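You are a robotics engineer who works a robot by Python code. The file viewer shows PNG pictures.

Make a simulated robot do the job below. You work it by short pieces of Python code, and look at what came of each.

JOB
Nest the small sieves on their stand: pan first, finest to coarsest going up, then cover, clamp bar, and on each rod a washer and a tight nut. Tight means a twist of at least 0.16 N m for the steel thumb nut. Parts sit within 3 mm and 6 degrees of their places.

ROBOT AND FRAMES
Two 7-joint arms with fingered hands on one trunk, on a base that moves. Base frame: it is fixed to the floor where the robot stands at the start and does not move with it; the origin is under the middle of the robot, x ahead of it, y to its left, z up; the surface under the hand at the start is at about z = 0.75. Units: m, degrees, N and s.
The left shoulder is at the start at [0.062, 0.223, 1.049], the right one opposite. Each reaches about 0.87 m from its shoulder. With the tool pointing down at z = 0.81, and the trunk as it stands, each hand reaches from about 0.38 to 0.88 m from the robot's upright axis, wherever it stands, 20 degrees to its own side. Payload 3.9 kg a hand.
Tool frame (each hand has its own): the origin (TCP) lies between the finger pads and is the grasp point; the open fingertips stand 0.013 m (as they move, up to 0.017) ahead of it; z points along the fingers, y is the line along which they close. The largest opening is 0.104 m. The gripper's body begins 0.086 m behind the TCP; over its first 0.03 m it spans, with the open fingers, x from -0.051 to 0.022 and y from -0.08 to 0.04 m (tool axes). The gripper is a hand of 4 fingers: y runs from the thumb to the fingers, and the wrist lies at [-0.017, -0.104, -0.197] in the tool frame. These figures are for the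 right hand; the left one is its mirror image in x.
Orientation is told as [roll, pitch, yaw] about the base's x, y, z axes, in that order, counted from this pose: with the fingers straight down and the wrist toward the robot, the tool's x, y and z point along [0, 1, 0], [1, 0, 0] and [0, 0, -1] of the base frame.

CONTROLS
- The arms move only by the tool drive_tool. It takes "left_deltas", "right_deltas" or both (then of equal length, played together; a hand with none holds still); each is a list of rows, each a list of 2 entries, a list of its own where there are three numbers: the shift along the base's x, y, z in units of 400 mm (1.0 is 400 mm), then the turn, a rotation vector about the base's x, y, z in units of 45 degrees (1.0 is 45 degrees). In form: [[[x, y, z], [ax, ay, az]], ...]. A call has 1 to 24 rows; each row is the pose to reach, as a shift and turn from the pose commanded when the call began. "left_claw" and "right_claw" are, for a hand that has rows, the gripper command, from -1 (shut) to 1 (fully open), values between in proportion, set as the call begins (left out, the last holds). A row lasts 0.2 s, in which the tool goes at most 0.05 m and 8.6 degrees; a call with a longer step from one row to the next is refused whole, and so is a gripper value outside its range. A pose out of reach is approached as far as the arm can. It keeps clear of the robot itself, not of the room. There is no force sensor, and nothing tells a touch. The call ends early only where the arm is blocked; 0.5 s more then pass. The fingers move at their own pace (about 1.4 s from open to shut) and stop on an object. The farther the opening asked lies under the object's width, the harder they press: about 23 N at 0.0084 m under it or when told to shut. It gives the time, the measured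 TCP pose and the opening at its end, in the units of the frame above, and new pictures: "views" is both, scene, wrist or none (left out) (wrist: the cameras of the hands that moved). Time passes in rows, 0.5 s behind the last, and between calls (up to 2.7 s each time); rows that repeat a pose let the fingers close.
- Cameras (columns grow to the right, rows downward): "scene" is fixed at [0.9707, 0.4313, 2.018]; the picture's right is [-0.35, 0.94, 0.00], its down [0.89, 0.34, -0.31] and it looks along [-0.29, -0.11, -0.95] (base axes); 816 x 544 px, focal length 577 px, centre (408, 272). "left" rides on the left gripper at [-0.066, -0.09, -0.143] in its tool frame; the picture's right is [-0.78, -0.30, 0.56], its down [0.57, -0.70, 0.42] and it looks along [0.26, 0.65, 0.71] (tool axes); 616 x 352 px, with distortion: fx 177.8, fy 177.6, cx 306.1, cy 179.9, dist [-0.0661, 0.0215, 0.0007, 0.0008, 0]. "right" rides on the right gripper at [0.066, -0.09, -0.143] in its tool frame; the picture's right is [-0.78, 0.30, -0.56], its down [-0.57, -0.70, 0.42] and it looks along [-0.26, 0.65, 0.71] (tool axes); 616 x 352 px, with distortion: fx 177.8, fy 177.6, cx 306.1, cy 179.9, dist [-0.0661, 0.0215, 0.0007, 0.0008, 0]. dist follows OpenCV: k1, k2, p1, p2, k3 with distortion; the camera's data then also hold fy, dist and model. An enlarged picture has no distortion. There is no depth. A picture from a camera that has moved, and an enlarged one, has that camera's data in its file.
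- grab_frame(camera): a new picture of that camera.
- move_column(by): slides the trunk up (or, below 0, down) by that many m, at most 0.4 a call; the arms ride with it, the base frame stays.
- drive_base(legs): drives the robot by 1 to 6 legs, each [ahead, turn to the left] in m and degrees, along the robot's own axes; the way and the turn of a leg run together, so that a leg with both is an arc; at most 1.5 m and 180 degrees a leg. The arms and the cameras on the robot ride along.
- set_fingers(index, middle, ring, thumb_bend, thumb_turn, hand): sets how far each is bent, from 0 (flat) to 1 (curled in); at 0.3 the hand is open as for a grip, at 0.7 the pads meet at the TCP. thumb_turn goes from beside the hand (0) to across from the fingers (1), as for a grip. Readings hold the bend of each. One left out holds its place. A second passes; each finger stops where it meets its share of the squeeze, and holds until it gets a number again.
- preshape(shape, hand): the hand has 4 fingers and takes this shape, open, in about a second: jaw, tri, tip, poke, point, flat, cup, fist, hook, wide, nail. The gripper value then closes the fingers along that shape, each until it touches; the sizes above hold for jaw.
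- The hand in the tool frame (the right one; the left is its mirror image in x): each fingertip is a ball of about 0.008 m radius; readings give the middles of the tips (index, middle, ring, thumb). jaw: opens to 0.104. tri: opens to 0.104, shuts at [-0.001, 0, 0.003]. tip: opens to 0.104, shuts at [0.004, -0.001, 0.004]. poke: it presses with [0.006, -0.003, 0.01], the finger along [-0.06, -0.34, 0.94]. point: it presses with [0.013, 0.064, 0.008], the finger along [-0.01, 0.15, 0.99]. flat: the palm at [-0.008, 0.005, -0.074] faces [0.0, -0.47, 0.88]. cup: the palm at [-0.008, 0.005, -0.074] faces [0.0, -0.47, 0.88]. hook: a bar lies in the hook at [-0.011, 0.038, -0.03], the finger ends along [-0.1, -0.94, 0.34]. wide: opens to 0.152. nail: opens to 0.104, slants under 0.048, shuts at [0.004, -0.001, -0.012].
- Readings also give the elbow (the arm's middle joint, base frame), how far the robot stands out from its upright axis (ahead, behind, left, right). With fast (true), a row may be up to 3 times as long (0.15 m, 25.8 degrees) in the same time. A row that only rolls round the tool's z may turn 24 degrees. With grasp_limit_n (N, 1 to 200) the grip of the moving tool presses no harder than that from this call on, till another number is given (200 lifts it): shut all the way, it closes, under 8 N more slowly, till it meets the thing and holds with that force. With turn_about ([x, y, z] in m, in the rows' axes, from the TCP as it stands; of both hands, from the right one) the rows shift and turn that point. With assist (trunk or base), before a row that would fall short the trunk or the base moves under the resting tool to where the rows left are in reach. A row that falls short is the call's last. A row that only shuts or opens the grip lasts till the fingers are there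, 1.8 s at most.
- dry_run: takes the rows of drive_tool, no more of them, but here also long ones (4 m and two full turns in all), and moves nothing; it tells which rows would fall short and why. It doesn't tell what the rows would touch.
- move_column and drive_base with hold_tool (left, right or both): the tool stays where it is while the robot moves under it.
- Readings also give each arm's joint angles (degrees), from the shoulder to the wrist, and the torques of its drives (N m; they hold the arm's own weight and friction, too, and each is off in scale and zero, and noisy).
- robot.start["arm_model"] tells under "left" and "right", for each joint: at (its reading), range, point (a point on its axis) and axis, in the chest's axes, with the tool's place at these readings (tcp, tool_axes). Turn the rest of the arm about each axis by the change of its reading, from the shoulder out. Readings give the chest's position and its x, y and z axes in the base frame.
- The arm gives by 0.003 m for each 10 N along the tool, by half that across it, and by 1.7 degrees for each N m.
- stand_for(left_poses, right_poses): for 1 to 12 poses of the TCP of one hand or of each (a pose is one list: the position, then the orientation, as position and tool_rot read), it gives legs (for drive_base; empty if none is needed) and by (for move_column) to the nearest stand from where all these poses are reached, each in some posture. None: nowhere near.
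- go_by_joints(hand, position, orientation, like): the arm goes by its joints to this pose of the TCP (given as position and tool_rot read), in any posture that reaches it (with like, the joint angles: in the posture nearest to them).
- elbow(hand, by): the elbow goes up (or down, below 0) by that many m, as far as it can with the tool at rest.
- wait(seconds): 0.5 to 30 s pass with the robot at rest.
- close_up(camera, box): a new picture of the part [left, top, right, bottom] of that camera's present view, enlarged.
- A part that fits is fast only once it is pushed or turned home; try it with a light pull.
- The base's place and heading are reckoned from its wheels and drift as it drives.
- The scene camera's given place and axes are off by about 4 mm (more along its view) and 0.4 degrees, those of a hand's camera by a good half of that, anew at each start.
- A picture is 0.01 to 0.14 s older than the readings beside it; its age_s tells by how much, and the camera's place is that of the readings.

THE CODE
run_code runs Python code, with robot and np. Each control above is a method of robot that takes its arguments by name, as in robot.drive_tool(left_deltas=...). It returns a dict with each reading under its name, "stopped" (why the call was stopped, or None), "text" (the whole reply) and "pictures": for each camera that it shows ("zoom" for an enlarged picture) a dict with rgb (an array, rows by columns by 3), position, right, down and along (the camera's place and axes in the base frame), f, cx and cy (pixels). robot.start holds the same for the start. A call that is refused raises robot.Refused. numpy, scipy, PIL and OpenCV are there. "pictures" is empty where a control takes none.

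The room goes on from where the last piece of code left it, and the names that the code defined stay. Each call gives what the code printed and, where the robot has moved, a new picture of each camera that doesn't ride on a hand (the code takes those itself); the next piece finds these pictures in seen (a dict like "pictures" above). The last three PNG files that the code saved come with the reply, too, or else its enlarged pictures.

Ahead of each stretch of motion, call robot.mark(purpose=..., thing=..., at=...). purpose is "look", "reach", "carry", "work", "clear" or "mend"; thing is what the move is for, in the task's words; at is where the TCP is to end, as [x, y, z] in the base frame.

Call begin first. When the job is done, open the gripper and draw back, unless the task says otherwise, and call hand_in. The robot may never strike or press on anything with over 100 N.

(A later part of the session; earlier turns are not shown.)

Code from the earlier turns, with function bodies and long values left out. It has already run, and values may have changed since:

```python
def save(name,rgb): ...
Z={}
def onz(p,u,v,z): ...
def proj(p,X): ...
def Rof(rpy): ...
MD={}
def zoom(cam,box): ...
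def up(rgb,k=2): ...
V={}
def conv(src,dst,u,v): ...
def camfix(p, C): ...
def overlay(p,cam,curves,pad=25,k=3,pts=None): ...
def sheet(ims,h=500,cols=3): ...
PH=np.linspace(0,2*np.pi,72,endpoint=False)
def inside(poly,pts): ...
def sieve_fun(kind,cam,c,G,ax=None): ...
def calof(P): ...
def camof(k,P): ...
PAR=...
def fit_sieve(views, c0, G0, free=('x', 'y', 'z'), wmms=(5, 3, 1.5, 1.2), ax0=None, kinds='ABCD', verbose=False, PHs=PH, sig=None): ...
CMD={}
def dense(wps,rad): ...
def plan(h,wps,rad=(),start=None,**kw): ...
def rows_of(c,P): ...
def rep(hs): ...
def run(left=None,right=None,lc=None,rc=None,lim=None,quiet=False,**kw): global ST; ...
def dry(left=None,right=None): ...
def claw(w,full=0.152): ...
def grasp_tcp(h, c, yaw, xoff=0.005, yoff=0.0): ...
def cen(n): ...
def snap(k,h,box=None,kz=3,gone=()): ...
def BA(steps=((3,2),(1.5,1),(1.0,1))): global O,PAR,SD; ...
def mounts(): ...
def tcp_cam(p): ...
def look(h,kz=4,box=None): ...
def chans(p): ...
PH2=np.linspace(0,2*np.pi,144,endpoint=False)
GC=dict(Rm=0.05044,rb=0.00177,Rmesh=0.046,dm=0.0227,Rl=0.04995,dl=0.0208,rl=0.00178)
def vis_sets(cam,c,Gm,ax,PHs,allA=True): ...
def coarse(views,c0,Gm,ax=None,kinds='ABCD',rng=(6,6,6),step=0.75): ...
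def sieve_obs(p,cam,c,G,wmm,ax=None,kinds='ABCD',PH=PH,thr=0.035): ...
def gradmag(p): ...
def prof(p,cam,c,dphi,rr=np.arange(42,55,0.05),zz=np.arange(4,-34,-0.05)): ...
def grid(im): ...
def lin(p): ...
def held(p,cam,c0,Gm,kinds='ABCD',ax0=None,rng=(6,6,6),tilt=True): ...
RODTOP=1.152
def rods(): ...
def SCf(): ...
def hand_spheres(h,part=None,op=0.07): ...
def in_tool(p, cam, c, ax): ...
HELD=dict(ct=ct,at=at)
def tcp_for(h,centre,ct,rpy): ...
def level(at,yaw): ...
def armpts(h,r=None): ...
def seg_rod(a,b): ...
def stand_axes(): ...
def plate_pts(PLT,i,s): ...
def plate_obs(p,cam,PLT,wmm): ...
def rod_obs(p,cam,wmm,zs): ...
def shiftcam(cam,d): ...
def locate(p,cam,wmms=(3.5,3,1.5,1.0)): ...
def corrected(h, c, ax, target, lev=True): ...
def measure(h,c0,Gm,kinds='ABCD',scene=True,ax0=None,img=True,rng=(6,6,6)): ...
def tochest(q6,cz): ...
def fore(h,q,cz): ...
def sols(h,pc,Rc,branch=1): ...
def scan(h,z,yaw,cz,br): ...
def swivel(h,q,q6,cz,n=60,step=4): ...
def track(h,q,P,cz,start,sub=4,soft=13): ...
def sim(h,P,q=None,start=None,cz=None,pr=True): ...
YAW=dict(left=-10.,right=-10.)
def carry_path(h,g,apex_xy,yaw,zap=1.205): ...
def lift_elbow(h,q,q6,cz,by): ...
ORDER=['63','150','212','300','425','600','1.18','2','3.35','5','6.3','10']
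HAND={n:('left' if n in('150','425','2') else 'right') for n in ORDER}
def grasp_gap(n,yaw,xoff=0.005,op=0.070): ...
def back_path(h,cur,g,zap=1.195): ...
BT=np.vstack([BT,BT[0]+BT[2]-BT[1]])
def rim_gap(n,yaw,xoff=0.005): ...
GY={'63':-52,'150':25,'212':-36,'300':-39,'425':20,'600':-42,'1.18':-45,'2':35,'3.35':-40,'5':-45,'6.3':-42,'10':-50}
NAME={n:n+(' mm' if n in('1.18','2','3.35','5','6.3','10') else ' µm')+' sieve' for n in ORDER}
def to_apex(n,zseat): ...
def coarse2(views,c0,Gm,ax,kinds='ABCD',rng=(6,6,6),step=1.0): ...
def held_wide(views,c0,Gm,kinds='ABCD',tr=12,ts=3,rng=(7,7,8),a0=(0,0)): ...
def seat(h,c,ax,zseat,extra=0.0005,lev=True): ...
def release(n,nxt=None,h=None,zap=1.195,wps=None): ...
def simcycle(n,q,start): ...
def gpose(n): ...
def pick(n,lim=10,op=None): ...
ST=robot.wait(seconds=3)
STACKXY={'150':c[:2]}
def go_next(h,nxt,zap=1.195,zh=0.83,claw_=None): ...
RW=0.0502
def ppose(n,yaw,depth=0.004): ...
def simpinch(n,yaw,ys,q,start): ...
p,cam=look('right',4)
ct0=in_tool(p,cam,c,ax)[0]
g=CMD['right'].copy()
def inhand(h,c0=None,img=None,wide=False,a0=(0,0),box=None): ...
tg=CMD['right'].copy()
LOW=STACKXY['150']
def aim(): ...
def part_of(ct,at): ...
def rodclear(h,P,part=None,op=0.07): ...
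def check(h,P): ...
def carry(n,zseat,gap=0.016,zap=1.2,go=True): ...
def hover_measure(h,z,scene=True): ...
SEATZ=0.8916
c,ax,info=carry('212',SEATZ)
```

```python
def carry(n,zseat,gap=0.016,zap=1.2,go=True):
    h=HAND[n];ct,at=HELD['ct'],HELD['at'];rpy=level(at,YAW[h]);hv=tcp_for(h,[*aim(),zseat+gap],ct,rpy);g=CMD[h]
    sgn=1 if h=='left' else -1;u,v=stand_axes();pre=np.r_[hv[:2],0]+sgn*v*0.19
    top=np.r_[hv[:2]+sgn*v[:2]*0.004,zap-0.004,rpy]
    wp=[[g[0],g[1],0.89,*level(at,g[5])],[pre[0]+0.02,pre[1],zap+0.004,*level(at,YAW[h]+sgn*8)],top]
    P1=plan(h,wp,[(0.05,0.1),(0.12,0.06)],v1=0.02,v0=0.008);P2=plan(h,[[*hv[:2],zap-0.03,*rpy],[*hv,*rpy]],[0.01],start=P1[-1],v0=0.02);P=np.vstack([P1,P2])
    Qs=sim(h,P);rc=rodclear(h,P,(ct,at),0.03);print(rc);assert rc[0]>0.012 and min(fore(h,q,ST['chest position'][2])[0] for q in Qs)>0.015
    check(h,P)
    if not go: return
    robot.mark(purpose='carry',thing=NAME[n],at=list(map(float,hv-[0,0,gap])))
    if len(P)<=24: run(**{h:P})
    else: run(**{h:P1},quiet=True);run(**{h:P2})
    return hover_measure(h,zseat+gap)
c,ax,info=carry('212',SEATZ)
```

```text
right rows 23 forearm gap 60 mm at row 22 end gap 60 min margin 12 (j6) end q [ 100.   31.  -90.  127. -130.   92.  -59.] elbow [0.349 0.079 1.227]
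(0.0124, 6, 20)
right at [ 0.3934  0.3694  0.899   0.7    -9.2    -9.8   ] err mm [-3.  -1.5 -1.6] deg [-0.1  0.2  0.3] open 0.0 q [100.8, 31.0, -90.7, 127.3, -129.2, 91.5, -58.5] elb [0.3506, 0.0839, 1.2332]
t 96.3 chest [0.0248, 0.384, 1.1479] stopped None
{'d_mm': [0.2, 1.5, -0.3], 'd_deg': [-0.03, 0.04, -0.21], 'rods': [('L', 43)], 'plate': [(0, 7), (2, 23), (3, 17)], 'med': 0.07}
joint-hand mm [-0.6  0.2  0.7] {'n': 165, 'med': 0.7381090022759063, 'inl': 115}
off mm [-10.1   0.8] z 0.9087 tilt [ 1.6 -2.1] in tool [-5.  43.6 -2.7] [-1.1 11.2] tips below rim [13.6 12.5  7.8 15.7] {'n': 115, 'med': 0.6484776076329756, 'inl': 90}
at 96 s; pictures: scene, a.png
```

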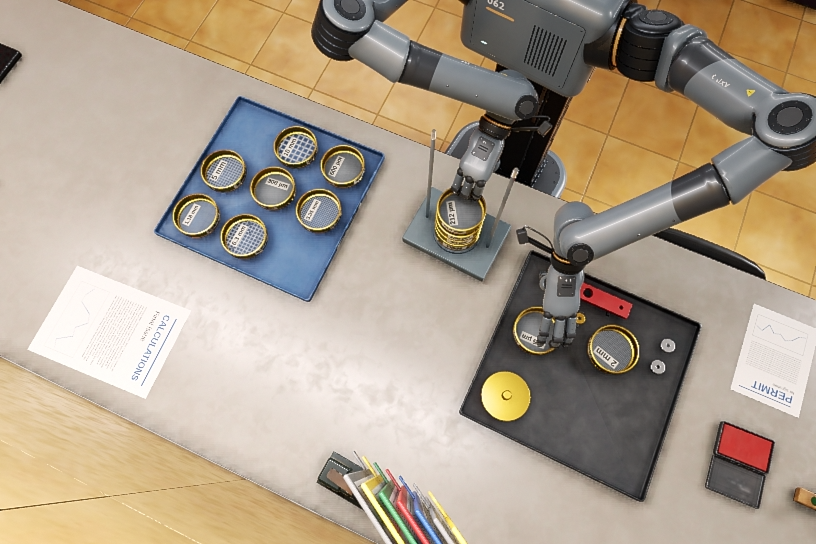

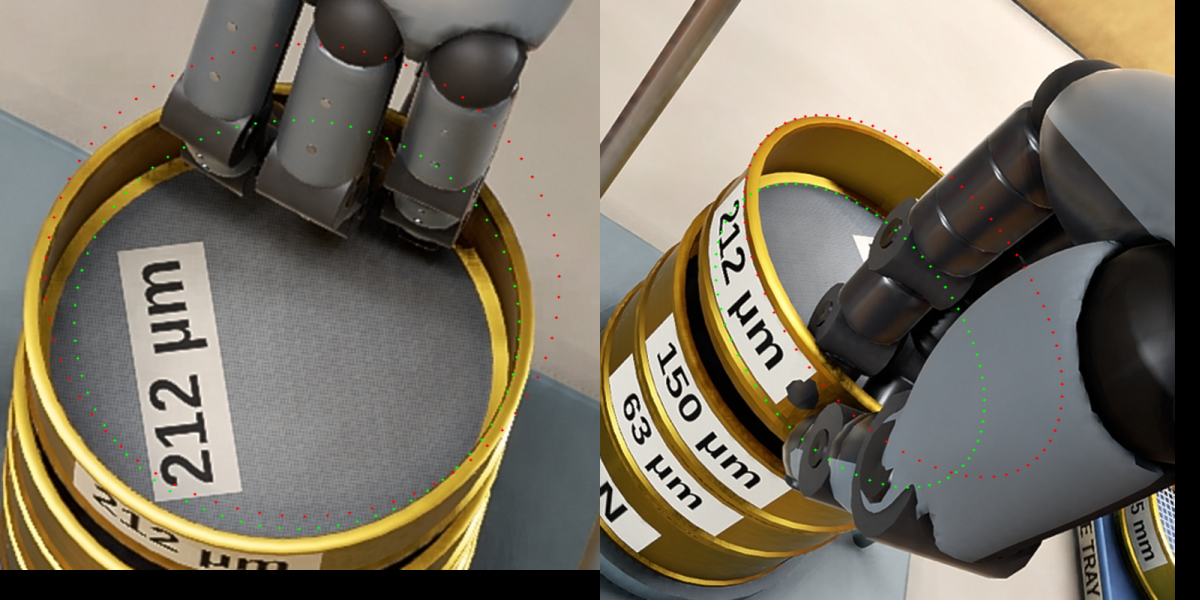

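```python
def scene_at(c):
    cs0=camof('S0',PAR);u=(proj(cs0,c)[0]-[V['S0']['cx'],V['S0']['cy']])/V['S0']['f']*576.9+[408,272]
    ps=zoom('scene',[u[0]-68,u[1]-45,u[0]+68,u[1]+45.6]);ps.update(cam='scene',frame=0);chans(ps);return ps,camfix(ps,calof(PAR))
def hover_measure(h,z,tr=6,Gm=None,kinds='ABCD'):
    Gm=Gm or GC
    p,cam=look(h,4,[215,40,520,352] if h=='left' else [96,40,401,352]);camL,info=locate(p,cam);print(info)
    ps,cs=scene_at([*SCf(),z]);vs=[(p,camL),(ps,cs)]
    c,ax,info=held_wide(vs,[*SCf(),z],Gm,kinds,tr=tr,rng=(9,9,9))
    ct,at=in_tool(p,camL,c,ax);HELD.update(ct=ct,at=at)
    t,R=tcp_cam(p);tips=t+np.array(ST[h+'_fingertips'])@R.T
    print('off mm',np.round(1000*(c[:2]-SCf()),1),'z %.4f'%c[2],'tilt',np.round(np.degrees(ax[:2,2]),1),'in tool',np.round(1000*ct,1),np.round(np.degrees(at[:2]),1),'tips below rim',np.round(-1000*(tips-c)@ax[:,2],1),info)
    save('a.png',sheet([overlay(q,k,[sieve_fun(kk,k,c,Gm,ax)(PH) for kk in 'AC'],pad=pd,k=None) for (q,k),pd in zip(vs,(100,25))],600,2))
    return c,ax,info
c,ax,info=hover_measure('right',0.905)
```

```text
{'d_mm': [0.1, 1.5, -0.4], 'd_deg': [-0.03, 0.03, -0.2], 'rods': [('L', 42)], 'plate': [(0, 7), (2, 25), (3, 17)], 'med': 0.07}
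off mm [-2.5 -1.3] z 0.9034 tilt [ 1.7 -1. ] in tool [-5.8 50.4  3.8] [-0.  11.1] tips below rim [ 8.3  7.5  3.3 10.5] {'n': 314, 'med': 0.513205952764656, 'inl': 299}
at 96 s; pictures: a.png
```

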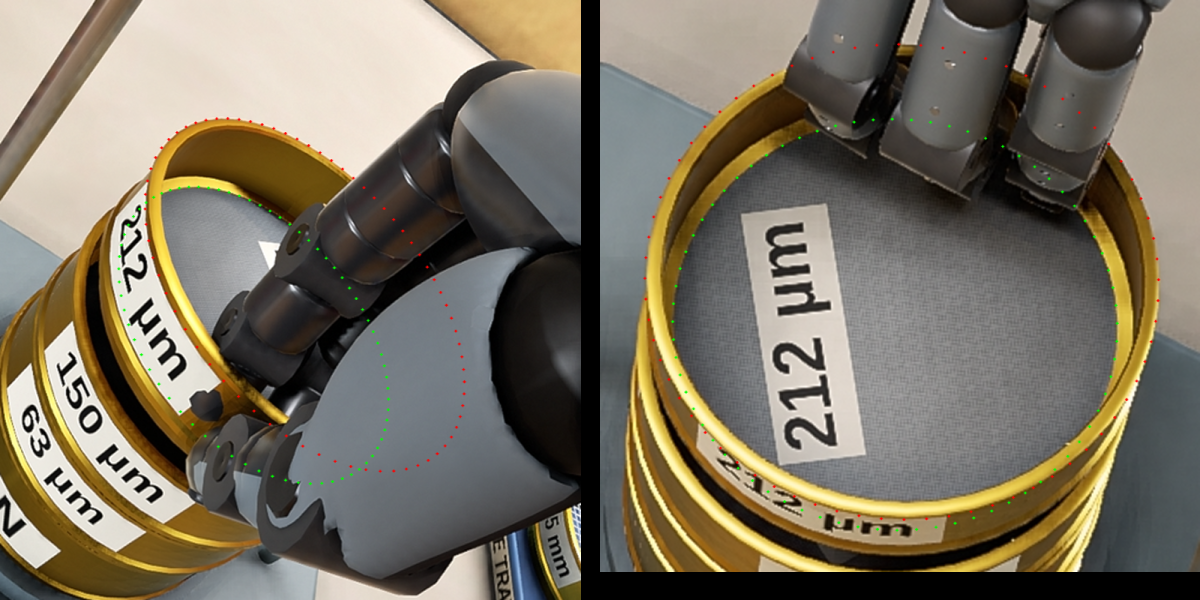

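```python
def bottom_off(c,ax,Hh=0.031): return (c-ax[:,2]*Hh)[:2]
def align_and_seat(h,c,ax,zseat,tol=0.0006,maxit=2):
    for it in range(maxit):
        e=bottom_off(c,ax)-aim();tl=np.degrees(np.linalg.norm(ax[:2,2]));print('skirt off aim mm',np.round(1000*e,1),'tilt %.1f'%tl)
        if np.linalg.norm(e)<0.001 and tl<1.5: break
        a=corrected(h,c,ax,[*aim(),zseat+0.0115]);run(**{h:[(CMD[h]+a*2)/3,a]},quiet=True)
        c,ax,info=hover_measure(h,zseat+0.0115,tr=3)
    print('skirt off aim mm',np.round(1000*(bottom_off(c,ax)-aim()),1))
    a=corrected(h,c,ax,[*aim(),c[2]-0.001]);b=corrected(h,c,ax,[*aim(),zseat]);n=max(2,int(np.ceil((a[2]-b[2])/0.004)))
    tq=np.array(ST[h+'_joint torques'])
    run(**{h:np.vstack([[a],np.linspace(a,b,n+1)[1:]])});print('torque change',np.round(np.array(ST[h+'_joint torques'])-tq,1))
    return hover_measure(h,zseat,tr=3)
c,ax,info=align_and_seat('right',c,ax,SEATZ,maxit=1)
```

```text
skirt off aim mm [-2.6  0.1] tilt 2.0
{'d_mm': [0.2, -0.2, 1.2], 'd_deg': [0.0, 0.13, -0.06], 'rods': [('L', 45), ('R', 3)], 'plate': [(0, 7), (2, 17), (3, 19)], 'med': 0.18}
off mm [ 0.3 -0.4] z 0.9037 tilt [ 0.1 -0.3] in tool [-7.3 50.5  2.1] [-0.2 11.2] tips below rim [10.1 10.6  5.8 13.5] {'n': 296, 'med': 0.4472477648761746, 'inl': 272}
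skirt off aim mm [1.1 0.6]
right at [  0.3969   0.3699   0.8855  -0.3    -11.3     -9.7   ] err mm [-0.2 -0.9 -0.8] deg [-0.1  0.2  0.2] open 0.0 q [100.4, 27.8, -93.0, 126.0, -132.0, 93.1, -56.6] elb [0.3521, 0.0965, 1.227]
t 98.4 chest [0.0248, 0.3839, 1.1479] stopped None
torque change [-0.1 -0.  -0.4  0.6  0.1 -0.2 -0.1]
{'d_mm': [-1.3, 0.6, 0.2], 'd_deg': [0.09, 0.0, -0.15], 'rods': [('L', 42)], 'plate': [(0, 9), (2, 19), (3, 17)], 'med': 0.1}
off mm [-1.1 -0.6] z 0.8917 tilt [-0.4  0. ] in tool [-7.  49.3  2.8] [-0.4 10.7] tips below rim [ 8.9  8.5  4.4 12.1] {'n': 249, 'med': 0.34627004019917995, 'inl': 233}
at 98 s; pictures: scene, a.png
```

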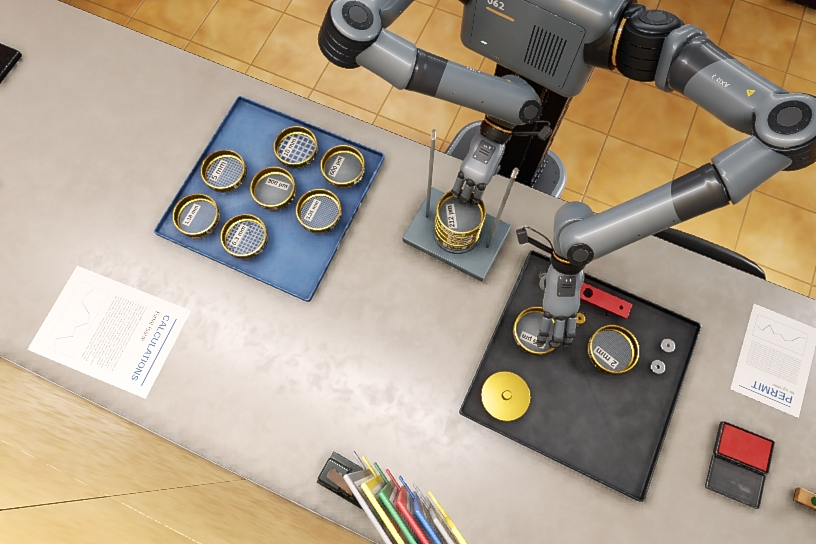

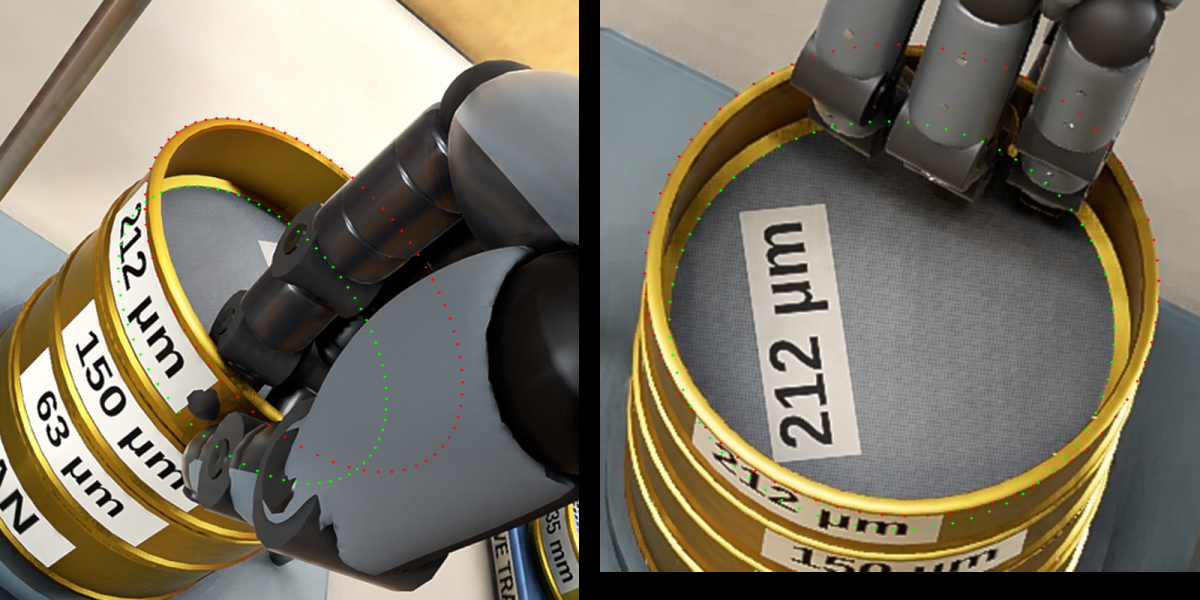

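```python
DROOP=np.radians(10.5);AT0=np.array([0,np.sin(DROOP),-np.cos(DROOP)])
def ct0(h): return np.array([0.006 if h=='left' else -0.006,0.050,0.002])
OFF=dict(right=np.array([0.0015,0.0007,-0.0005]),left=np.array([0.,0.0005,-0.001]))
def ppose(n,yaw=None):
    h=HAND[n];rpy=level(AT0,GY[n] if yaw is None else yaw);return np.r_[cen(n)-Rof(rpy)@ct0(h)+OFF[h],rpy]
def release(n):
    global LOW
    h=HAND[n];cur=CMD[h].copy()
    robot.mark(purpose='clear',thing=NAME[n],at=[float(cur[0]),float(cur[1]),1.19])
    run(**{h:[cur],h[0]+'c':claw(0.038)},quiet=True)
def top_check(n,z):
    global LOW
    ps,cs=scene_at([*SCf(),z]);q=lin(ps);c=coarse([(q,cs)],[*SCf(),z],GC,rng=(4,4,0),step=0.5)
    c,ax,Q,i=fit_sieve([(q,cs)],c,GC,('x','y'),wmms=(1.2,0.8),PHs=PH2);c2,ax2,Q,i2=fit_sieve([(q,cs)],c,GC,('x','y','z','a','b'),wmms=(1.2,0.8),PHs=PH2)
    LOW=c[:2];STACKXY[n]=LOW;print(n,'rests at mm',np.round(1000*(LOW-SCf()),1),i,'free fit z %.4f'%c2[2],np.round(np.degrees(ax2[:2,2]),1));save('b.png',ps['rgb'])
def leave_path(h,g,zh,zap=1.185,start=None):
    cur=(CMD[h] if start is None else start).copy();sgn=1 if h=='left' else -1;u,v=stand_axes();pre=np.r_[cur[:2],0]+sgn*v*0.18;zap=max(zap,cur[2]+0.05)
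    mid=(cur[3:]*0.75+g[3:]*0.25)
    wp=[[cur[0],cur[1],zap,*cur[3:]],[pre[0]+0.02,pre[1],zap,*mid],[g[0],g[1],zh+0.10,*g[3:]],[g[0],g[1],zh,*g[3:]]]
    return plan(h,wp,[(min(0.04,zap-cur[2]-0.025),0.04),(0.06,0.12),(0.12,0.07)],v=0.049,v1=0.008,start=cur)
def go_to(h,name,g,zh=None,zap=1.185,cl=None,op=0.035):
    P=leave_path(h,g,g[2] if zh is None else zh,zap);Qs=sim(h,P);rc=rodclear(h,P,None,op);print(rc);assert rc[0]>0.012;check(h,P)
    robot.mark(purpose='reach',thing=name,at=list(map(float,P[-1][:3])));run(**{h:P,h[0]+'c':cl})
def close_on(n):
    h=HAND[n];run(**{h:[CMD[h]],h[0]+'c':-1},lim=200,quiet=True)
    p,cam=look(h,4);ps,cs=scene_at(cen(n));vs=[(lin(p),cam)]
    c=coarse(vs,cen(n),GC,rng=(5,5,3));c,ax,Q,info=fit_sieve(vs,c,GC,('x','y','z'),wmms=(1.5,1,0.6),PHs=PH2)
    ct,at=in_tool(p,cam,c,ax);t,R=tcp_cam(p);tips=t+np.array(ST[h+'_fingertips'])@R.T
    print('pinched: moved mm',np.round(1000*(c-cen(n)),1),'in tool',np.round(1000*ct,1),'tips below rim',np.round(-1000*(tips-c)@ax[:,2],1),'open',ST[h+'_opening'],ST[h+'_bend'],info)
    save('c.png',overlay(p,cam,[sieve_fun(kk,cam,c,GC,ax)(PH) for kk in 'AC'],pad=100,k=1.0))
    HELD.update(ct=ct0(h)+[0,0,0.0005],at=AT0,n=n);return ct,info
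GY.update({'300':-49})
release('212')
go_to('right',NAME['300'],ppose('300'))
top_check('212',0.8916)
ct,info=close_on('300')
```

```text
right rows 22 forearm gap 62 mm at row 0 end gap 209 min margin 4 (j4) end q [  59.   82.  -86.  115. -152.   69.  -70.] elbow [ 0.153 -0.128  1.16 ]
(0.0238, 7, 6)
right at [  0.468   -0.0475   0.7737   0.1    -10.2    -48.9   ] err mm [ 0.2  0.6 -0.9] deg [0.1 0.3 0.1] open 0.0377 q [60.2, 82.1, -86.3, 114.9, -151.9, 68.5, -70.0] elb [0.1528, -0.1278, 1.1602]
t 105.0 chest [0.0247, 0.3839, 1.1477] stopped None
212 rests at mm [-0.8 -0.4] {'n': 229, 'med': 0.3707858247546623, 'inl': 204} free fit z 0.8896 [-0.2  0.2]
pinched: moved mm [ 1.2 -2.8 -0.3] in tool [-8.8 53.4  2.8] tips below rim [ 9.4  9.4  4.5 11.6] open 0.0011 [0.7, 0.71, 0.66, 0.69, 1.0] {'n': 119, 'med': 0.3984884937514409, 'inl': 116}
at 107 s; pictures: scene, b.png, c.png
```

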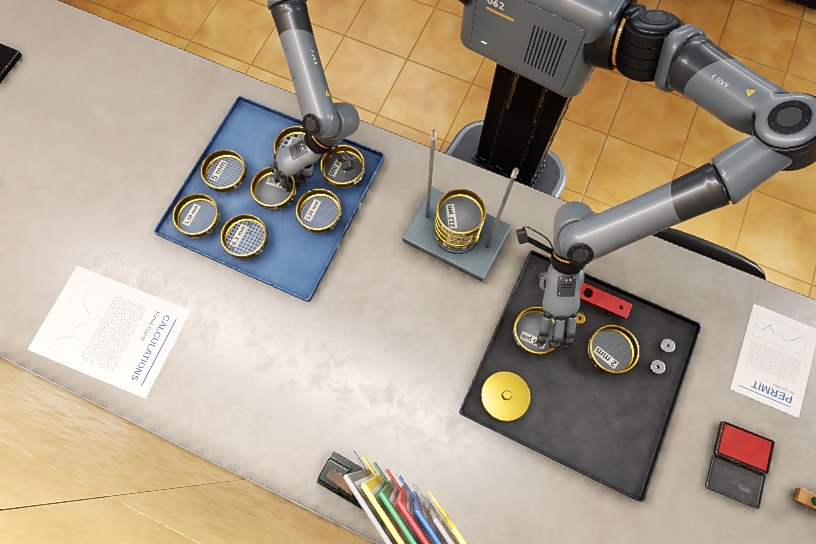

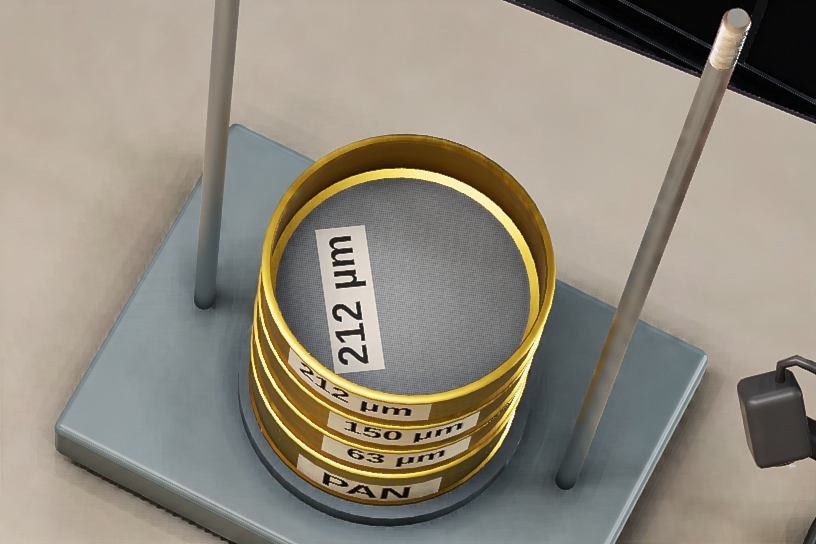

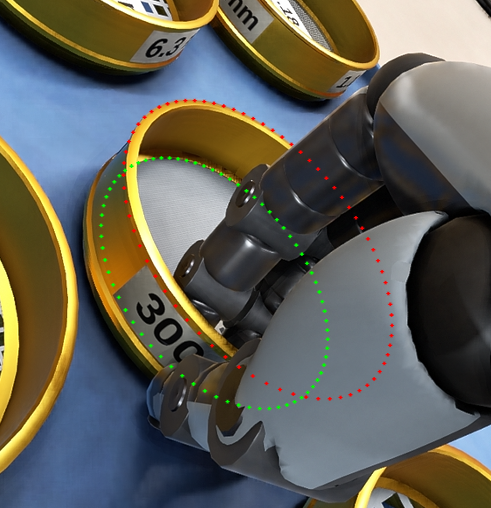

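```python
def seatz(n): return 0.8195+0.02403*(ORDER.index(n)+1)
HELD['ct']=(HELD['ct']+ct)/2
def place(n):
    h=HAND[n];z=seatz(n);c,ax,info=carry(n,z,gap=0.017)
    assert info['inl']>200 and np.abs(c[:2]-SCf()).max()<0.008 and c[2]>z+0.0085,'look'
    c,ax,info=align_and_seat(h,c,ax,z,maxit=1)
    ok=abs(c[2]-z)<0.0016 and np.abs(np.degrees(ax[:2,2])).max()<1.3;print('seated' if ok else 'NOT SEATED');return c,ax,ok
c,ax,ok=place('300')
```

```text
right rows 24 forearm gap 69 mm at row 23 end gap 69 min margin 5 (j4) end q [ 103.   32.  -88.  128. -126.   93.  -60.] elbow [0.345 0.083 1.248]
(0.0148, 15, 93)
right at [  0.3938   0.3732   0.9276   0.2    -10.2    -10.1   ] err mm [-1.3  1.3  1.8] deg [ 0.2  0.3 -0.1] open 0.0003 q [105.1, 31.9, -88.3, 127.6, -124.4, 92.2, -59.1] elb [0.3403, 0.0844, 1.2548]
t 112.2 chest [0.0248, 0.3832, 1.145] stopped None
{'d_mm': [0.3, 1.2, -0.3], 'd_deg': [0.03, 0.01, -0.12], 'rods': [('L', 53), ('R', 6)], 'plate': [(0, 8), (2, 29), (3, 20)], 'med': 0.11}
off mm [-1.6 -0.8] z 0.9331 tilt [ 2.7 -1.3] in tool [-8.5 52.1  3.1] [-0.6 13.1] tips below rim [10.1 10.7  5.6 12.6] {'n': 306, 'med': 0.3128079381528472, 'inl': 271}
skirt off aim mm [-2.6  0.1] tilt 3.0
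{'d_mm': [-0.7, -0.2, -0.4], 'd_deg': [0.03, 0.06, -0.16], 'rods': [('L', 51), ('R', 6)], 'plate': [(0, 8), (2, 23), (3, 20)], 'med': 0.12}
off mm [-0.2 -2.3] z 0.9251 tilt [0.1 0.3] in tool [-10.1  50.6   3. ] [-0.4 13. ] tips below rim [ 9.9 10.5  5.4 12.3] {'n': 298, 'med': 0.23571877380339928, 'inl': 281}
skirt off aim mm [ 0.1 -2.3]
right at [  0.3956   0.3743   0.9069  -0.5    -13.3     -9.9   ] err mm [-0.8 -0.2 -0.8] deg [-0.   0.2  0. ] open 0.0003 q [104.6, 27.4, -91.8, 126.7, -129.0, 94.5, -55.3] elb [0.35, 0.1053, 1.2468]
t 114.1 chest [0.0247, 0.3831, 1.145] stopped None
torque change [ 0.1  0.3 -0.6 -0.5 -0.1 -0.  -0. ]
{'d_mm': [-0.6, -0.2, 1.2], 'd_deg': [0.07, 0.05, -0.14], 'rods': [('L', 49), ('R', 4)], 'plate': [(0, 8), (2, 24), (3, 20)], 'med': 0.11}
off mm [-1.   0.1] z 0.9163 tilt [-0.  -0.2] in tool [-10.2  51.4   1.3] [-0.7 13.3] tips below rim [11.3 12.6  7.3 14.5] {'n': 268, 'med': 0.4403429546504004, 'inl': 251}
seated
at 114 s; pictures: scene, a.png
```

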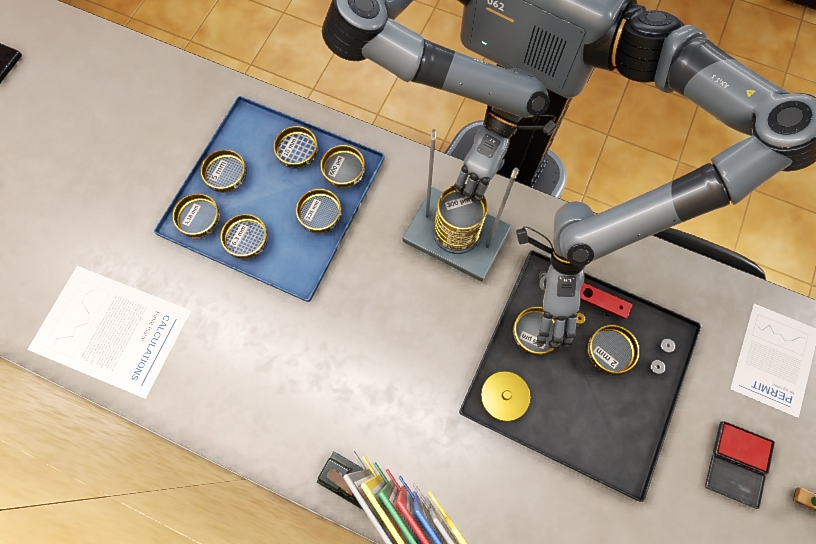

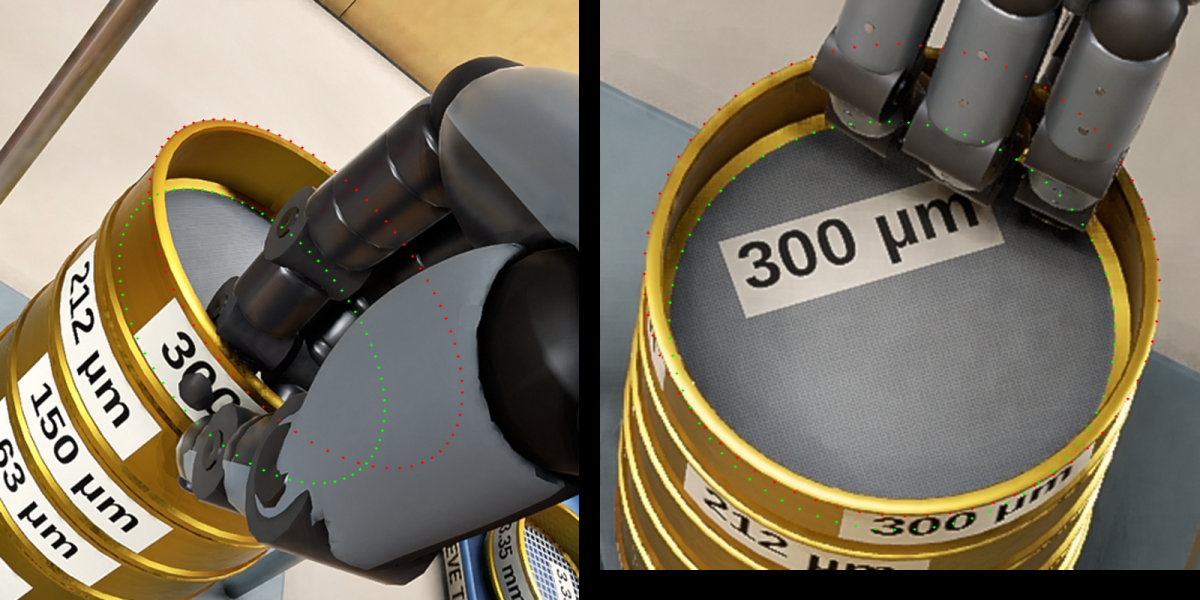

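```python
cams={k:camof(k,PAR) for k in V}
KT=np.array([onz(cams['S0'],*conv(Z['a'],V['S0'],u,v),0.763) for u,v in((310,22),(651,168),(534,523),(167,347))]);print(KT)
def thumb_room(n,yaw):
    g=ppose(n,yaw);th=g[:3]+Rof(g[3:])@np.array([0,-0.029,0.003]);T=BT if HAND[n]=='right' else KT
    rim=inside(T[:,:2]*1000,th[None,:2]*1000)[0]-4-10
    rest=ORDER[ORDER.index(n)+1:];nb=min([1000*(np.linalg.norm(th[:2]-cen(m)[:2])-0.0522-0.012) for m in rest]+[99])
    return int(rim),int(nb)
def carry_sim(n,g,q,ys=None,zap=1.2,cz=None):
    h=HAND[n];ys=YAW[h] if ys is None else ys;rpy=level(AT0,ys);hv=tcp_for(h,[*SCf(),seatz(n)],ct0(h),rpy);sgn=1 if h=='left' else -1;u,v=stand_axes();pre=np.r_[hv[:2],0]+sgn*v*0.19
    P=plan(h,[[g[0],g[1],0.89,*g[3:]],[pre[0]+0.02,pre[1],zap,*level(AT0,ys+sgn*8)],[*hv[:2],zap,*rpy],[*hv,*rpy]],[(0.05,0.1),(0.12,0.06),0.01],start=g)
    return sim(h,P,q,g,cz=cz),P
def mgn(h,Qs): m=MD[h]['rng'];mg=np.minimum(Qs-m[:,0],m[:,1]-Qs);return '%.0f(j%d)'%(mg.min(),mg.min(0).argmin()+1)
for n,yaws in(('600',(-35,-50,-65,-80)),):
    for y in yaws:
        g=ppose(n,y);P=leave_path('right',g,g[2]);Qs=sim('right',P,pr=False);print(n,y,'room',thumb_room(n,y),'in',mgn('right',Qs),'at',mgn('right',Qs[-1:]),end=' ');carry_sim(n,g,Qs[-1])
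for y in(10,30,50):
    g=ppose('425',y);P=plan('left',[g]);Qs=sim('left',P,pr=False)
    for ys in (0,15,25): print('425',y,ys,'room',thumb_room('425',y),'in',mgn('left',Qs),end=' ');carry_sim('425',g,Qs[-1],ys)
print(PAR['pt_w10'],PAR['pt_w11'],cen('425'))
```

```text
[[0.4228 0.532  0.763 ]
 [0.4527 0.934  0.763 ]
 [0.8561 0.9008 0.763 ]
 [0.8251 0.4989 0.763 ]]
600 -35 room (-1, 99) in -12(j4) at -5(j5) right rows 20 forearm gap 105 mm at row 19 end gap 105 min margin -12 (j4) end q [ 122.   34.  -95.  127. -113.   81.  -56.] elbow [0.311 0.106 1.333]
600 -50 room (-2, 99) in -7(j4) at 8(j4) right rows 20 forearm gap 115 mm at row 0 end gap 118 min margin -6 (j4) end q [ 130.   32. -100.  127. -109.   75.  -53.] elbow [0.293 0.127 1.362]
600 -65 room (-13, 99) in 0(j4) at 17(j6) right rows 20 forearm gap 65 mm at row 0 end gap 111 min margin -1 (j4) end q [ 126.   33.  -97.  127. -111.   78.  -54.] elbow [0.302 0.116 1.347]
600 -80 room (-18, 94) in 6(j4) at 19(j6) right rows 21 forearm gap 24 mm at row 0 end gap 116 min margin 4 (j4) end q [ 128.   32.  -99.  127. -110.   76.  -53.] elbow [0.296 0.124 1.357]
425 10 0 room (42, 99) in 4(j5) left rows 21 forearm gap 77 mm at row 0 end gap 114 min margin 1 (j4) end q [ 139.   34. -115.  136. -108.   68.  -38.] elbow [0.335 0.534 1.395]
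425 10 15 room (42, 99) in 4(j5) left rows 21 forearm gap 77 mm at row 0 end gap 91 min margin 3 (j4) end q [ 138.   27. -113.  126.  -96.   74.  -35.] elbow [0.336 0.502 1.385]
425 10 25 room (42, 99) in 4(j5) left rows 21 forearm gap 74 mm at row 20 end gap 74 min margin 4 (j4) end q [ 136.   24. -113.  119.  -89.   78.  -32.] elbow [0.342 0.488 1.374]
425 30 0 room (18, 99) in 22(j5) left rows 21 forearm gap 24 mm at row 0 end gap 114 min margin 3 (j4) end q [ 137.   35. -114.  136. -109.   70.  -39.] elbow [0.344 0.541 1.388]
425 30 15 room (18, 99) in 22(j5) left rows 21 forearm gap 24 mm at row 0 end gap 88 min margin 6 (j4) end q [ 133.   30. -110.  126.  -99.   79.  -35.] elbow [0.359 0.517 1.367]
425 30 25 room (18, 99) in 22(j5) left rows 21 forearm gap 24 mm at row 0 end gap 73 min margin 9 (j4) end q [ 134.   25. -111.  119.  -90.   80.  -32.] elbow [0.351 0.493 1.367]
425 50 0 room (0, 99) in 23(j3) left rows 21 forearm gap 10 mm at row 4 end gap 112 min margin 6 (j4) end q [ 133.   37. -111.  136. -111.   74.  -41.] elbow [0.359 0.554 1.375]
425 50 15 room (0, 99) in 23(j3) left rows 21 forearm gap 5 mm at row 4 end gap 86 min margin 10 (j4) end q [ 128.   31. -107.  127. -101.   83.  -36.] elbow [0.373 0.527 1.353]
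425 50 25 room (0, 99) in 23(j3) left rows 21 forearm gap 4 mm at row 4 end gap 72 min margin 9 (j6) end q [ 134.   25. -111.  119.  -91.   81.  -32.] elbow [0.352 0.494 1.366]
0.5332124416066901 0.6303194760739149 [0.6014 0.5987 0.7822]
at 114 s; pictures: none, as the robot has not moved
```

```python
def evalp(h,P,q,start,part=None,op=0.035):
    cz=ST['chest position'][2];Qs=track(h,q,P,cz,start,sub=2);m=MD[h]['rng'];mg=float(np.minimum(Qs-m[:,0],m[:,1]-Qs).min());fg=min(fore(h,x,cz)[0] for x in Qs)
    sv=CMD[h];CMD[h]=np.array(start)
    try: rc=rodclear(h,P,part,op)[0]
    finally: CMD[h]=sv
    return mg,fg,rc,Qs
def up_wps(h,g,top,dx,z1,zlift,at=None,px=0.02):
    sgn=1 if h=='left' else -1;u,v=stand_axes();pre=np.r_[top[:2],0]+sgn*v*0.19;o=g[3:] if at is None else level(at,g[5])
    mid=top[3:]*0.75+o*0.25
    if dx==0: return [[g[0],g[1],z1,*o],[pre[0]+px,pre[1],top[2]+0.008,*mid]],[(min(0.1,z1-g[2]-0.045),0.1),(0.12,0.06)]
    return [[g[0],g[1],zlift,*g[3:]],[g[0]+dx,g[1]*0.8+pre[1]*0.2,z1,*(o*0.8+mid*0.2)],[pre[0]+px,pre[1],top[2]+0.008,*mid]],[(0.02,0.03),(0.06,0.1),(0.1,0.06)]
CANDS=[(0,0.89,0.02),(0,0.89,0.06),(0,1.0,0.06),(0.05,0.92,0.06),(0.09,0.90,0.08),(0.13,0.90,0.10)]
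def best_of(h,mk,q,start,part,op=0.035,need=8):
    R=[]
    for cnd in CANDS:
        P=mk(*cnd);mg,fg,rc,Qs=evalp(h,P,q,start,part,op);R.append((min(mg,need)-100*max(0,0.02-fg)*10-1000*max(0,0.013-rc)-0.01*len(R),cnd,mg,fg,rc,P,Qs))
        if mg>=need and fg>=0.02 and rc>=0.013: break
    b=max(R,key=lambda r:r[0]);print(h,'path',b[1],'rows',len(b[5]),'margin %.0f forearm %.0f rods %.0f'%(b[2],1000*b[3],1000*b[4]));return b[5],b[6],b[2:5]
def carry_plan(h,g,q,hv,at,ct,zap=1.2,part=None):
    sgn=1 if h=='left' else -1;u,v=stand_axes();top=np.r_[hv[:2]+sgn*v[:2]*0.003,zap-0.004,hv[3:]]
    def mk(dx,z1,px):
        wp,rd=up_wps(h,g,top,dx,z1,g[2]+0.055,at,px);P1=plan(h,wp+[top],rd,start=g,v1=0.02,v0=0.008)
        return np.vstack([P1,plan(h,[[*hv[:2],zap-0.03,*hv[3:]],hv],[0.01],start=P1[-1],v0=0.02)])
    return best_of(h,mk,q,g,part or (ct,at),0.03)
def leave_plan(h,cur,q,g,zap=1.185,op=0.035):
    top=np.r_[cur[:2],max(zap,cur[2]+0.045),cur[3:]]
    def mk(dx,z1,px):
        wp,rd=up_wps(h,g,top,dx,z1,g[2]+0.055,None,px)
        return plan(h,[top]+wp[::-1]+[g],[(min(0.04,top[2]-cur[2]-0.025),0.04)]+[r[::-1] for r in rd[::-1]],start=cur,v=0.049)
    return best_of(h,mk,q,cur,None,op)
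def ppose(n,yaw=None,pitch=10.5):
    h=HAND[n];a=np.radians(pitch);rpy=level(np.array([0,np.sin(a),-np.cos(a)]),GY[n] if yaw is None else yaw)
    c=np.array([0.006 if h=='left' else -0.006,0.050,-0.0065+0.0085*pitch/10.5]);return np.r_[cen(n)-Rof(rpy)@c+OFF[h],rpy]
DROOP=np.radians(12);AT0=np.array([0,np.sin(DROOP),-np.cos(DROOP)])
def hvpose(n,gap=0.017):
    h=HAND[n];rpy=level(AT0,YAW[h]);return np.r_[tcp_for(h,[*SCf(),seatz(n)+gap],ct0(h),rpy),rpy]
for y,pt in((-50,0),(-55,5),(-50,10.5)):
    g=ppose('600',y,pt);P,Qs,_=leave_plan('right',CMD['right'],ST['right_joint angles'],g);carry_plan('right',g,Qs[-1],hvpose('600'),AT0,ct0('right'))
for ys in(5,15):
    YAW['left']=ys;g=ppose('425',20);P=plan('left',[g]);Qs=sim('left',P);carry_plan('left',g,Qs[-1],hvpose('425'),AT0,ct0('left'))
```

```text
right path (0.09, 0.9, 0.08) rows 21 margin 5 forearm 73 rods 15
right path (0.09, 0.9, 0.08) rows 23 margin 5 forearm 76 rods 17
right path (0.05, 0.92, 0.06) rows 20 margin 5 forearm 73 rods 28
right path (0.09, 0.9, 0.08) rows 23 margin 6 forearm 62 rods 10
right path (0.09, 0.9, 0.08) rows 21 margin 3 forearm 73 rods 21
right path (0.09, 0.9, 0.08) rows 23 margin 3 forearm 72 rods 17
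left rows 4 forearm gap 45 mm at row 3 end gap 45 min margin 13 (j5) end q [  93.   70. -124.  121. -151.   66.  -52.] elbow [0.381 0.751 1.223]
left path (0.13, 0.9, 0.1) rows 24 margin 9 forearm 47 rods 7
left rows 4 forearm gap 45 mm at row 3 end gap 45 min margin 13 (j5) end q [  93.   70. -124.  121. -151.   66.  -52.] elbow [0.381 0.751 1.223]
left path (0.13, 0.9, 0.1) rows 24 margin 14 forearm 47 rods 7
at 114 s; pictures: none, as the robot has not moved
```

```python
YAW['left']=12
for y,pt in((20,0),(15,0),(15,5),(12,5),(10,0)):
    g=ppose('425',y,pt);P=plan('left',[g+[0,0,0.05,0,0,0],g],[0.025]);mg,fg,rc,Qs=evalp('left',P,ST['left_joint angles'],CMD['left']);print(y,pt,round(mg),round(1000*fg),1000*rc,end=' ');carry_plan('left',g,Qs[-1],hvpose('425'),AT0,ct0('left'))
```

```text
20 0 22 81 25.2 left path (0.13, 0.9, 0.1) rows 24 margin 14 forearm 83 rods 16
15 0 21 91 29.9 left path (0, 1.0, 0.06) rows 22 margin 8 forearm 90 rods 15
15 5 16 74 23.5 left path (0, 1.0, 0.06) rows 22 margin 8 forearm 75 rods 15
12 5 14 82 29.8 left path (0.13, 0.9, 0.1) rows 24 margin 14 forearm 85 rods 16
10 0 20 103 37.699999999999996 left path (0.13, 0.9, 0.1) rows 24 margin 14 forearm 100 rods 16
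at 114 s; pictures: none, as the robot has not moved
```

```python
def nb_clear(n,P,start,ct,at):
    rest=ORDER[ORDER.index(n)+1:];P=np.vstack([start,P]);Pd=np.vstack([np.linspace(P[i],P[i+1],5)[:-1] for i in range(min(8,len(P)-1))]);best=9
    e1=np.cross(at,[0,1.,0]);e1/=np.linalg.norm(e1);e2=np.cross(at,e1);B=ct-at*0.032+0.05*(np.outer(np.cos(PH),e1)+np.outer(np.sin(PH),e2))
    for q in Pd:
        X=q[:3]+B@Rof(q[3:]).T
        for m in rest: best=min(best,float(np.hypot(np.clip(np.linalg.norm(X[:,:2]-cen(m)[:2],axis=1)-0.0522,0,None),np.clip(X[:,2]-0.785,0,None)).min()))
    return best
def up_wps(h,g,top,dx,z1,zlift,at=None,px=0.02):
    sgn=1 if h=='left' else -1;u,v=stand_axes();pre=np.r_[top[:2],0]+sgn*v*0.19;o=g[3:] if at is None else level(at,g[5])
    mid=top[3:]*0.75+o*0.25
    if dx==0: return [[g[0],g[1],z1,*o],[pre[0]+px,pre[1],top[2]+0.008,*mid]],[(min(0.1,z1-g[2]-0.05),0.1),(0.12,0.06)]
    return [[g[0],g[1],zlift+0.012,*(g[3:]+o)/2],[g[0]+dx,g[1]*0.8+pre[1]*0.2,z1,*(o*0.8+mid*0.2)],[pre[0]+px,pre[1],top[2]+0.008,*mid]],[(0.02,0.03),(0.06,0.1),(0.1,0.06)]
def split_run(h,P,**kw):
    if len(P)<=24: return run(**{h:P},**kw)
    i=int(np.argmax(P[:,2]>P[:,2].max()-0.012));sp=np.linalg.norm(np.diff(P[:,:3],axis=0),axis=1);j=i+int(np.argmin(sp[i:min(len(sp)-2,i+8)]))
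    j=min(max(j,len(P)-25),23);run(**{h:P[:j+1]},quiet=True,**kw);run(**{h:P[j+1:]})
def go_to(h,name,g,zap=1.185,cl=None,op=0.035):
    P,Qs,(mg,fg,rc)=leave_plan(h,CMD[h],ST[h+'_joint angles'],g,zap,op);assert mg>2 and fg>0.015 and rc>0.012;check(h,P)
    robot.mark(purpose='reach',thing=name,at=list(map(float,P[-1][:3])));split_run(h,P,**{h[0]+'c':cl})
def carry(n,zseat,gap=0.017):
    h=HAND[n];ct,at=HELD['ct'],HELD['at'];rpy=level(at,YAW[h]);hv=np.r_[tcp_for(h,[*aim(),zseat+gap],ct,rpy),rpy]
    P,Qs,(mg,fg,rc)=carry_plan(h,CMD[h],ST[h+'_joint angles'],hv,at,ct);nb=nb_clear(n,P,CMD[h],ct,at);print('neighbours %.0f'%(1000*nb));assert mg>2 and fg>0.015 and rc>0.012 and nb>0.008
    check(h,P);robot.mark(purpose='carry',thing=NAME[n],at=list(map(float,hv[:3]-[0,0,gap])));split_run(h,P)
    return hover_measure(h,zseat+gap)
G600=ppose('600',-50,0);G425=ppose('425',15,5)
release('300')
go_to('right',NAME['600'],G600+[0,0,0.045,0,0,0],cl=claw(0.03))
top_check('300',seatz('300'))
robot.mark(purpose='reach',thing=NAME['425'],at=list(map(float,G425[:3])))
P=plan('left',[G425+[0,0,0.05,0,0,0],G425],[0.02],v=0.012,v0=0.006,v1=0.006);print(len(P),np.round(P[:,2],3))
run(left=P,lc=claw(0.038));print(ST['left_fingertips'])
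ct,info=close_on('425')
```

```text
right path (0.05, 0.92, 0.06) rows 21 margin 1 forearm 73 rods 26
Traceback (most recent call last):
  File "code75", line 28, in <module>
    go_to('right',NAME['600'],G600+[0,0,0.045,0,0,0],cl=claw(0.03))
    ~~~~~^^^^^^^^^^^^^^^^^^^^^^^^^^^^^^^^^^^^^^^^^^^^^^^^^^^^^^^^^^
  File "code75", line 19, in go_to
    P,Qs,(mg,fg,rc)=leave_plan(h,CMD[h],ST[h+'_joint angles'],g,zap,op);assert mg>2 and fg>0.015 and rc>0.012;check(h,P)
                                                                               ^^^^^^^^^^^^^^^^^^^^^^^^^^^^^^
AssertionError
at 116 s; pictures: scene
```

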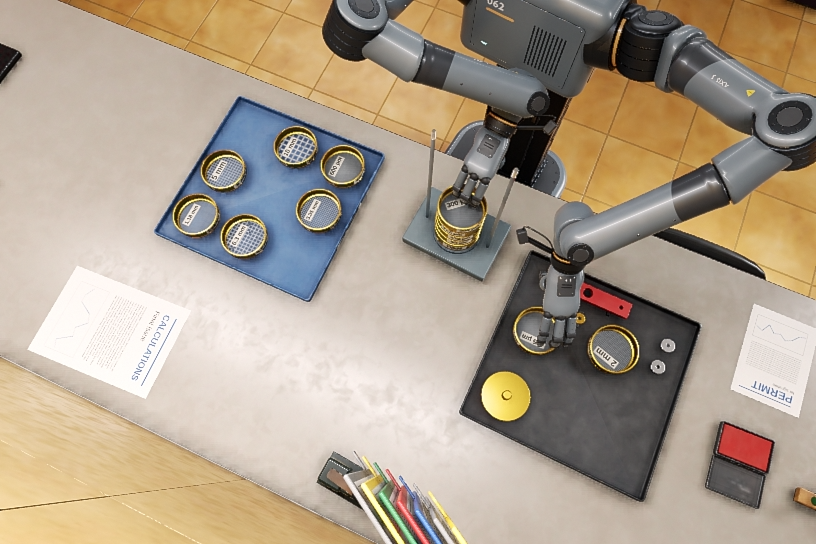

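```python
svST=dict(ST);svC={k:v.copy() for k,v in CMD.items()}
try:
  for dz in(0.06,0.10):
    ST=dict(svST);ST['chest position']=np.array(svST['chest position'])+[0,0,dz]
    for k in CMD: CMD[k]=svC[k]+[0,0,dz,0,0,0]
    print('dz',dz)
    g=ppose('600',-50,5);P,Qs,_=leave_plan('right',CMD['right'],ST['right_joint angles'],g);P,Qs,_=carry_plan('right',g,Qs[-1],hvpose('600'),AT0,ct0('right'))
    for n,y in(('1.18',-45),('3.35',-45),('5',-50),('6.3',-45),('10',-60)):
        g=ppose(n,y,10.5);print(n,thumb_room(n,y),end=' ');P,Qs,_=leave_plan('right',P[-1],Qs[-1],g);P,Qs,_=carry_plan('right',g,Qs[-1],hvpose(n),AT0,ct0('right'))
    g=ppose('425',15,5);P=plan('left',[g+[0,0,0.05,0,0,0],g],[0.025]);mg,fg,rc,Qs=evalp('left',P,ST['left_joint angles'],CMD['left']);print(round(mg),round(1000*fg),1000*rc,end=' ');P,Qs,_=carry_plan('left',g,Qs[-1],hvpose('425'),AT0,ct0('left'))
    g=ppose('2',30,10.5);P,Qs,_=leave_plan('left',P[-1],Qs[-1],g);P,Qs,_=carry_plan('left',g,Qs[-1],hvpose('2'),AT0,ct0('left'))
finally:
    ST=svST;CMD.update(svC)
```

```text
dz 0.06
right path (0.09, 0.9, 0.08) rows 20 margin 8 forearm 75 rods 18
right path (0.09, 0.9, 0.08) rows 23 margin 7 forearm 66 rods 17
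1.18 (110, 24) right path (0, 0.89, 0.06) rows 23 margin 10 forearm 119 rods 24
right path (0, 0.89, 0.06) rows 25 margin 11 forearm 124 rods 17
3.35 (2, 99) right path (0, 1.0, 0.06) rows 19 margin 9 forearm 72 rods 23
right path (0, 1.0, 0.06) rows 20 margin 9 forearm 72 rods 17
5 (122, 40) right path (0, 1.0, 0.06) rows 21 margin 9 forearm 164 rods 26
right path (0, 1.0, 0.06) rows 24 margin 9 forearm 167 rods 17
6.3 (110, 99) right path (0, 0.89, 0.06) rows 19 margin 11 forearm 169 rods 24
right path (0, 0.89, 0.06) rows 21 margin 11 forearm 170 rods 17
10 (23, 99) right path (0.09, 0.9, 0.08) rows 18 margin 8 forearm 125 rods 25
right path (0.13, 0.9, 0.1) rows 22 margin 9 forearm 115 rods 17
10 66 23.5 left path (0.13, 0.9, 0.1) rows 25 margin 10 forearm 64 rods 16
left path (0, 0.89, 0.06) rows 21 margin -0 forearm 103 rods 27
left path (0, 1.0, 0.06) rows 23 margin 1 forearm 118 rods 16
dz 0.1
right path (0.09, 0.9, 0.08) rows 19 margin 7 forearm 71 rods 18
right path (0.09, 0.9, 0.08) rows 23 margin 7 forearm 59 rods 17
1.18 (110, 24) right path (0.09, 0.9, 0.08) rows 24 margin 11 forearm 129 rods 25
right path (0, 1.0, 0.06) rows 26 margin 8 forearm 131 rods 17
3.35 (2, 99) right path (0.13, 0.9, 0.1) rows 20 margin 13 forearm 65 rods 13
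right path (0.13, 0.9, 0.1) rows 22 margin 14 forearm 65 rods 13
5 (122, 40) right path (0.05, 0.92, 0.06) rows 21 margin 7 forearm 162 rods 25
right path (0.09, 0.9, 0.08) rows 24 margin 8 forearm 165 rods 17
6.3 (110, 99) right path (0, 1.0, 0.06) rows 20 margin 8 forearm 177 rods 24
right path (0, 0.89, 0.06) rows 21 margin 8 forearm 161 rods 17
10 (23, 99) right path (0.09, 0.9, 0.08) rows 18 margin 8 forearm 111 rods 25
right path (0.09, 0.9, 0.08) rows 21 margin 8 forearm 109 rods 17
6 61 23.5 left path (0.13, 0.9, 0.1) rows 25 margin 7 forearm 58 rods 16
left path (0.09, 0.9, 0.08) rows 22 margin -2 forearm 105 rods 26
left path (0, 1.0, 0.06) rows 23 margin -2 forearm 119 rods 16
at 116 s; pictures: none, as the robot has not moved
```

```python
def column(by):
    global ST
    z0=ST['chest position'][2];ST=robot.move_column(by=by)
    for k in CMD: CMD[k][2]+=by
    rep(['left','right'])
column(0.06)
G600=ppose('600',-50,5)
go_to('right',NAME['600'],G600+[0,0,0.04,0,0,0],cl=claw(0.03))
top_check('300',seatz('300'))
robot.mark(purpose='reach',thing=NAME['425'],at=list(map(float,G425[:3])))
P=plan('left',[G425+[0,0,0.06,0,0,0],G425],[0.03],v=0.018,v0=0.008,v1=0.006);print(len(P),np.round(P[:,2],3),evalp('left',P,ST['left_joint angles'],CMD['left'])[:3])
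run(left=P,lc=claw(0.038));print(ST['left_fingertips'])
ct,info=close_on('425')
```

```text
left at [ 0.5797  0.5868  0.9282  0.1    -0.1    20.    ] err mm [ 0.1  1.4 -1.8] deg [ 0.1 -0.1  0. ] open 0.1259 q [108.8, 85.3, -125.5, 117.7, -123.1, 55.3, -82.5] elb [0.3215, 0.7929, 1.336]
right at [  0.3967   0.3748   0.9664  -0.5    -13.4     -9.8   ] err mm [ 0.3  0.3 -1.3] deg [-0.   0.1  0.1] open 0.0374 q [104.7, 27.3, -92.0, 126.7, -129.1, 94.4, -55.2] elb [0.351, 0.1038, 1.3055]
t 117.0 chest [0.0251, 0.3845, 1.2053] stopped None
right path (0.09, 0.9, 0.08) rows 19 margin 5 forearm 73 rods 18
right at [  0.3545   0.0865   0.814    0.      -4.9    -50.    ] err mm [-0.8  1.5 -0.9] deg [0.  0.1 0. ] open 0.0315 q [65.6, 70.8, -99.3, 133.3, -153.0, 88.8, -48.5] elb [0.2028, -0.1082, 1.1986]
t 121.3 chest [0.0243, 0.3842, 1.2074] stopped None
300 rests at mm [-0.7  0.3] {'n': 236, 'med': 0.33822214367332804, 'inl': 213} free fit z 0.9140 [-0.2  0.2]
10 [0.917 0.901 0.885 0.869 0.853 0.836 0.82  0.803 0.787 0.774] (9.413250917567467, 0.06573598914183842, 0.0235)
left at [ 0.5549  0.5825  0.7737  0.     -5.     15.1   ] err mm [-0.1  1.9 -0.7] deg [0.  0.  0.1] open 0.0387 q [85.3, 67.1, -123.8, 112.9, -154.8, 55.9, -53.3] elb [0.3901, 0.7467, 1.2531]
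t 123.6 chest [0.0252, 0.3837, 1.2049] stopped None
[[-0.0086, 0.0251, 0.004], [0.0112, 0.0262, 0.0039], [0.032, 0.0262, 0.0005], [0.0001, -0.0281, 0.0029]]
pinched: moved mm [-2.2  2.5 -1.4] in tool [ 5.3 47.8 -2.6] tips below rim [ 9.8 10.5  5.9 10.6] open 0.0055 [0.7, 0.71, 0.65, 0.64, 1.0] {'n': 133, 'med': 0.18542612207732825, 'inl': 131}
at 125 s; pictures: scene, b.png, c.png
```

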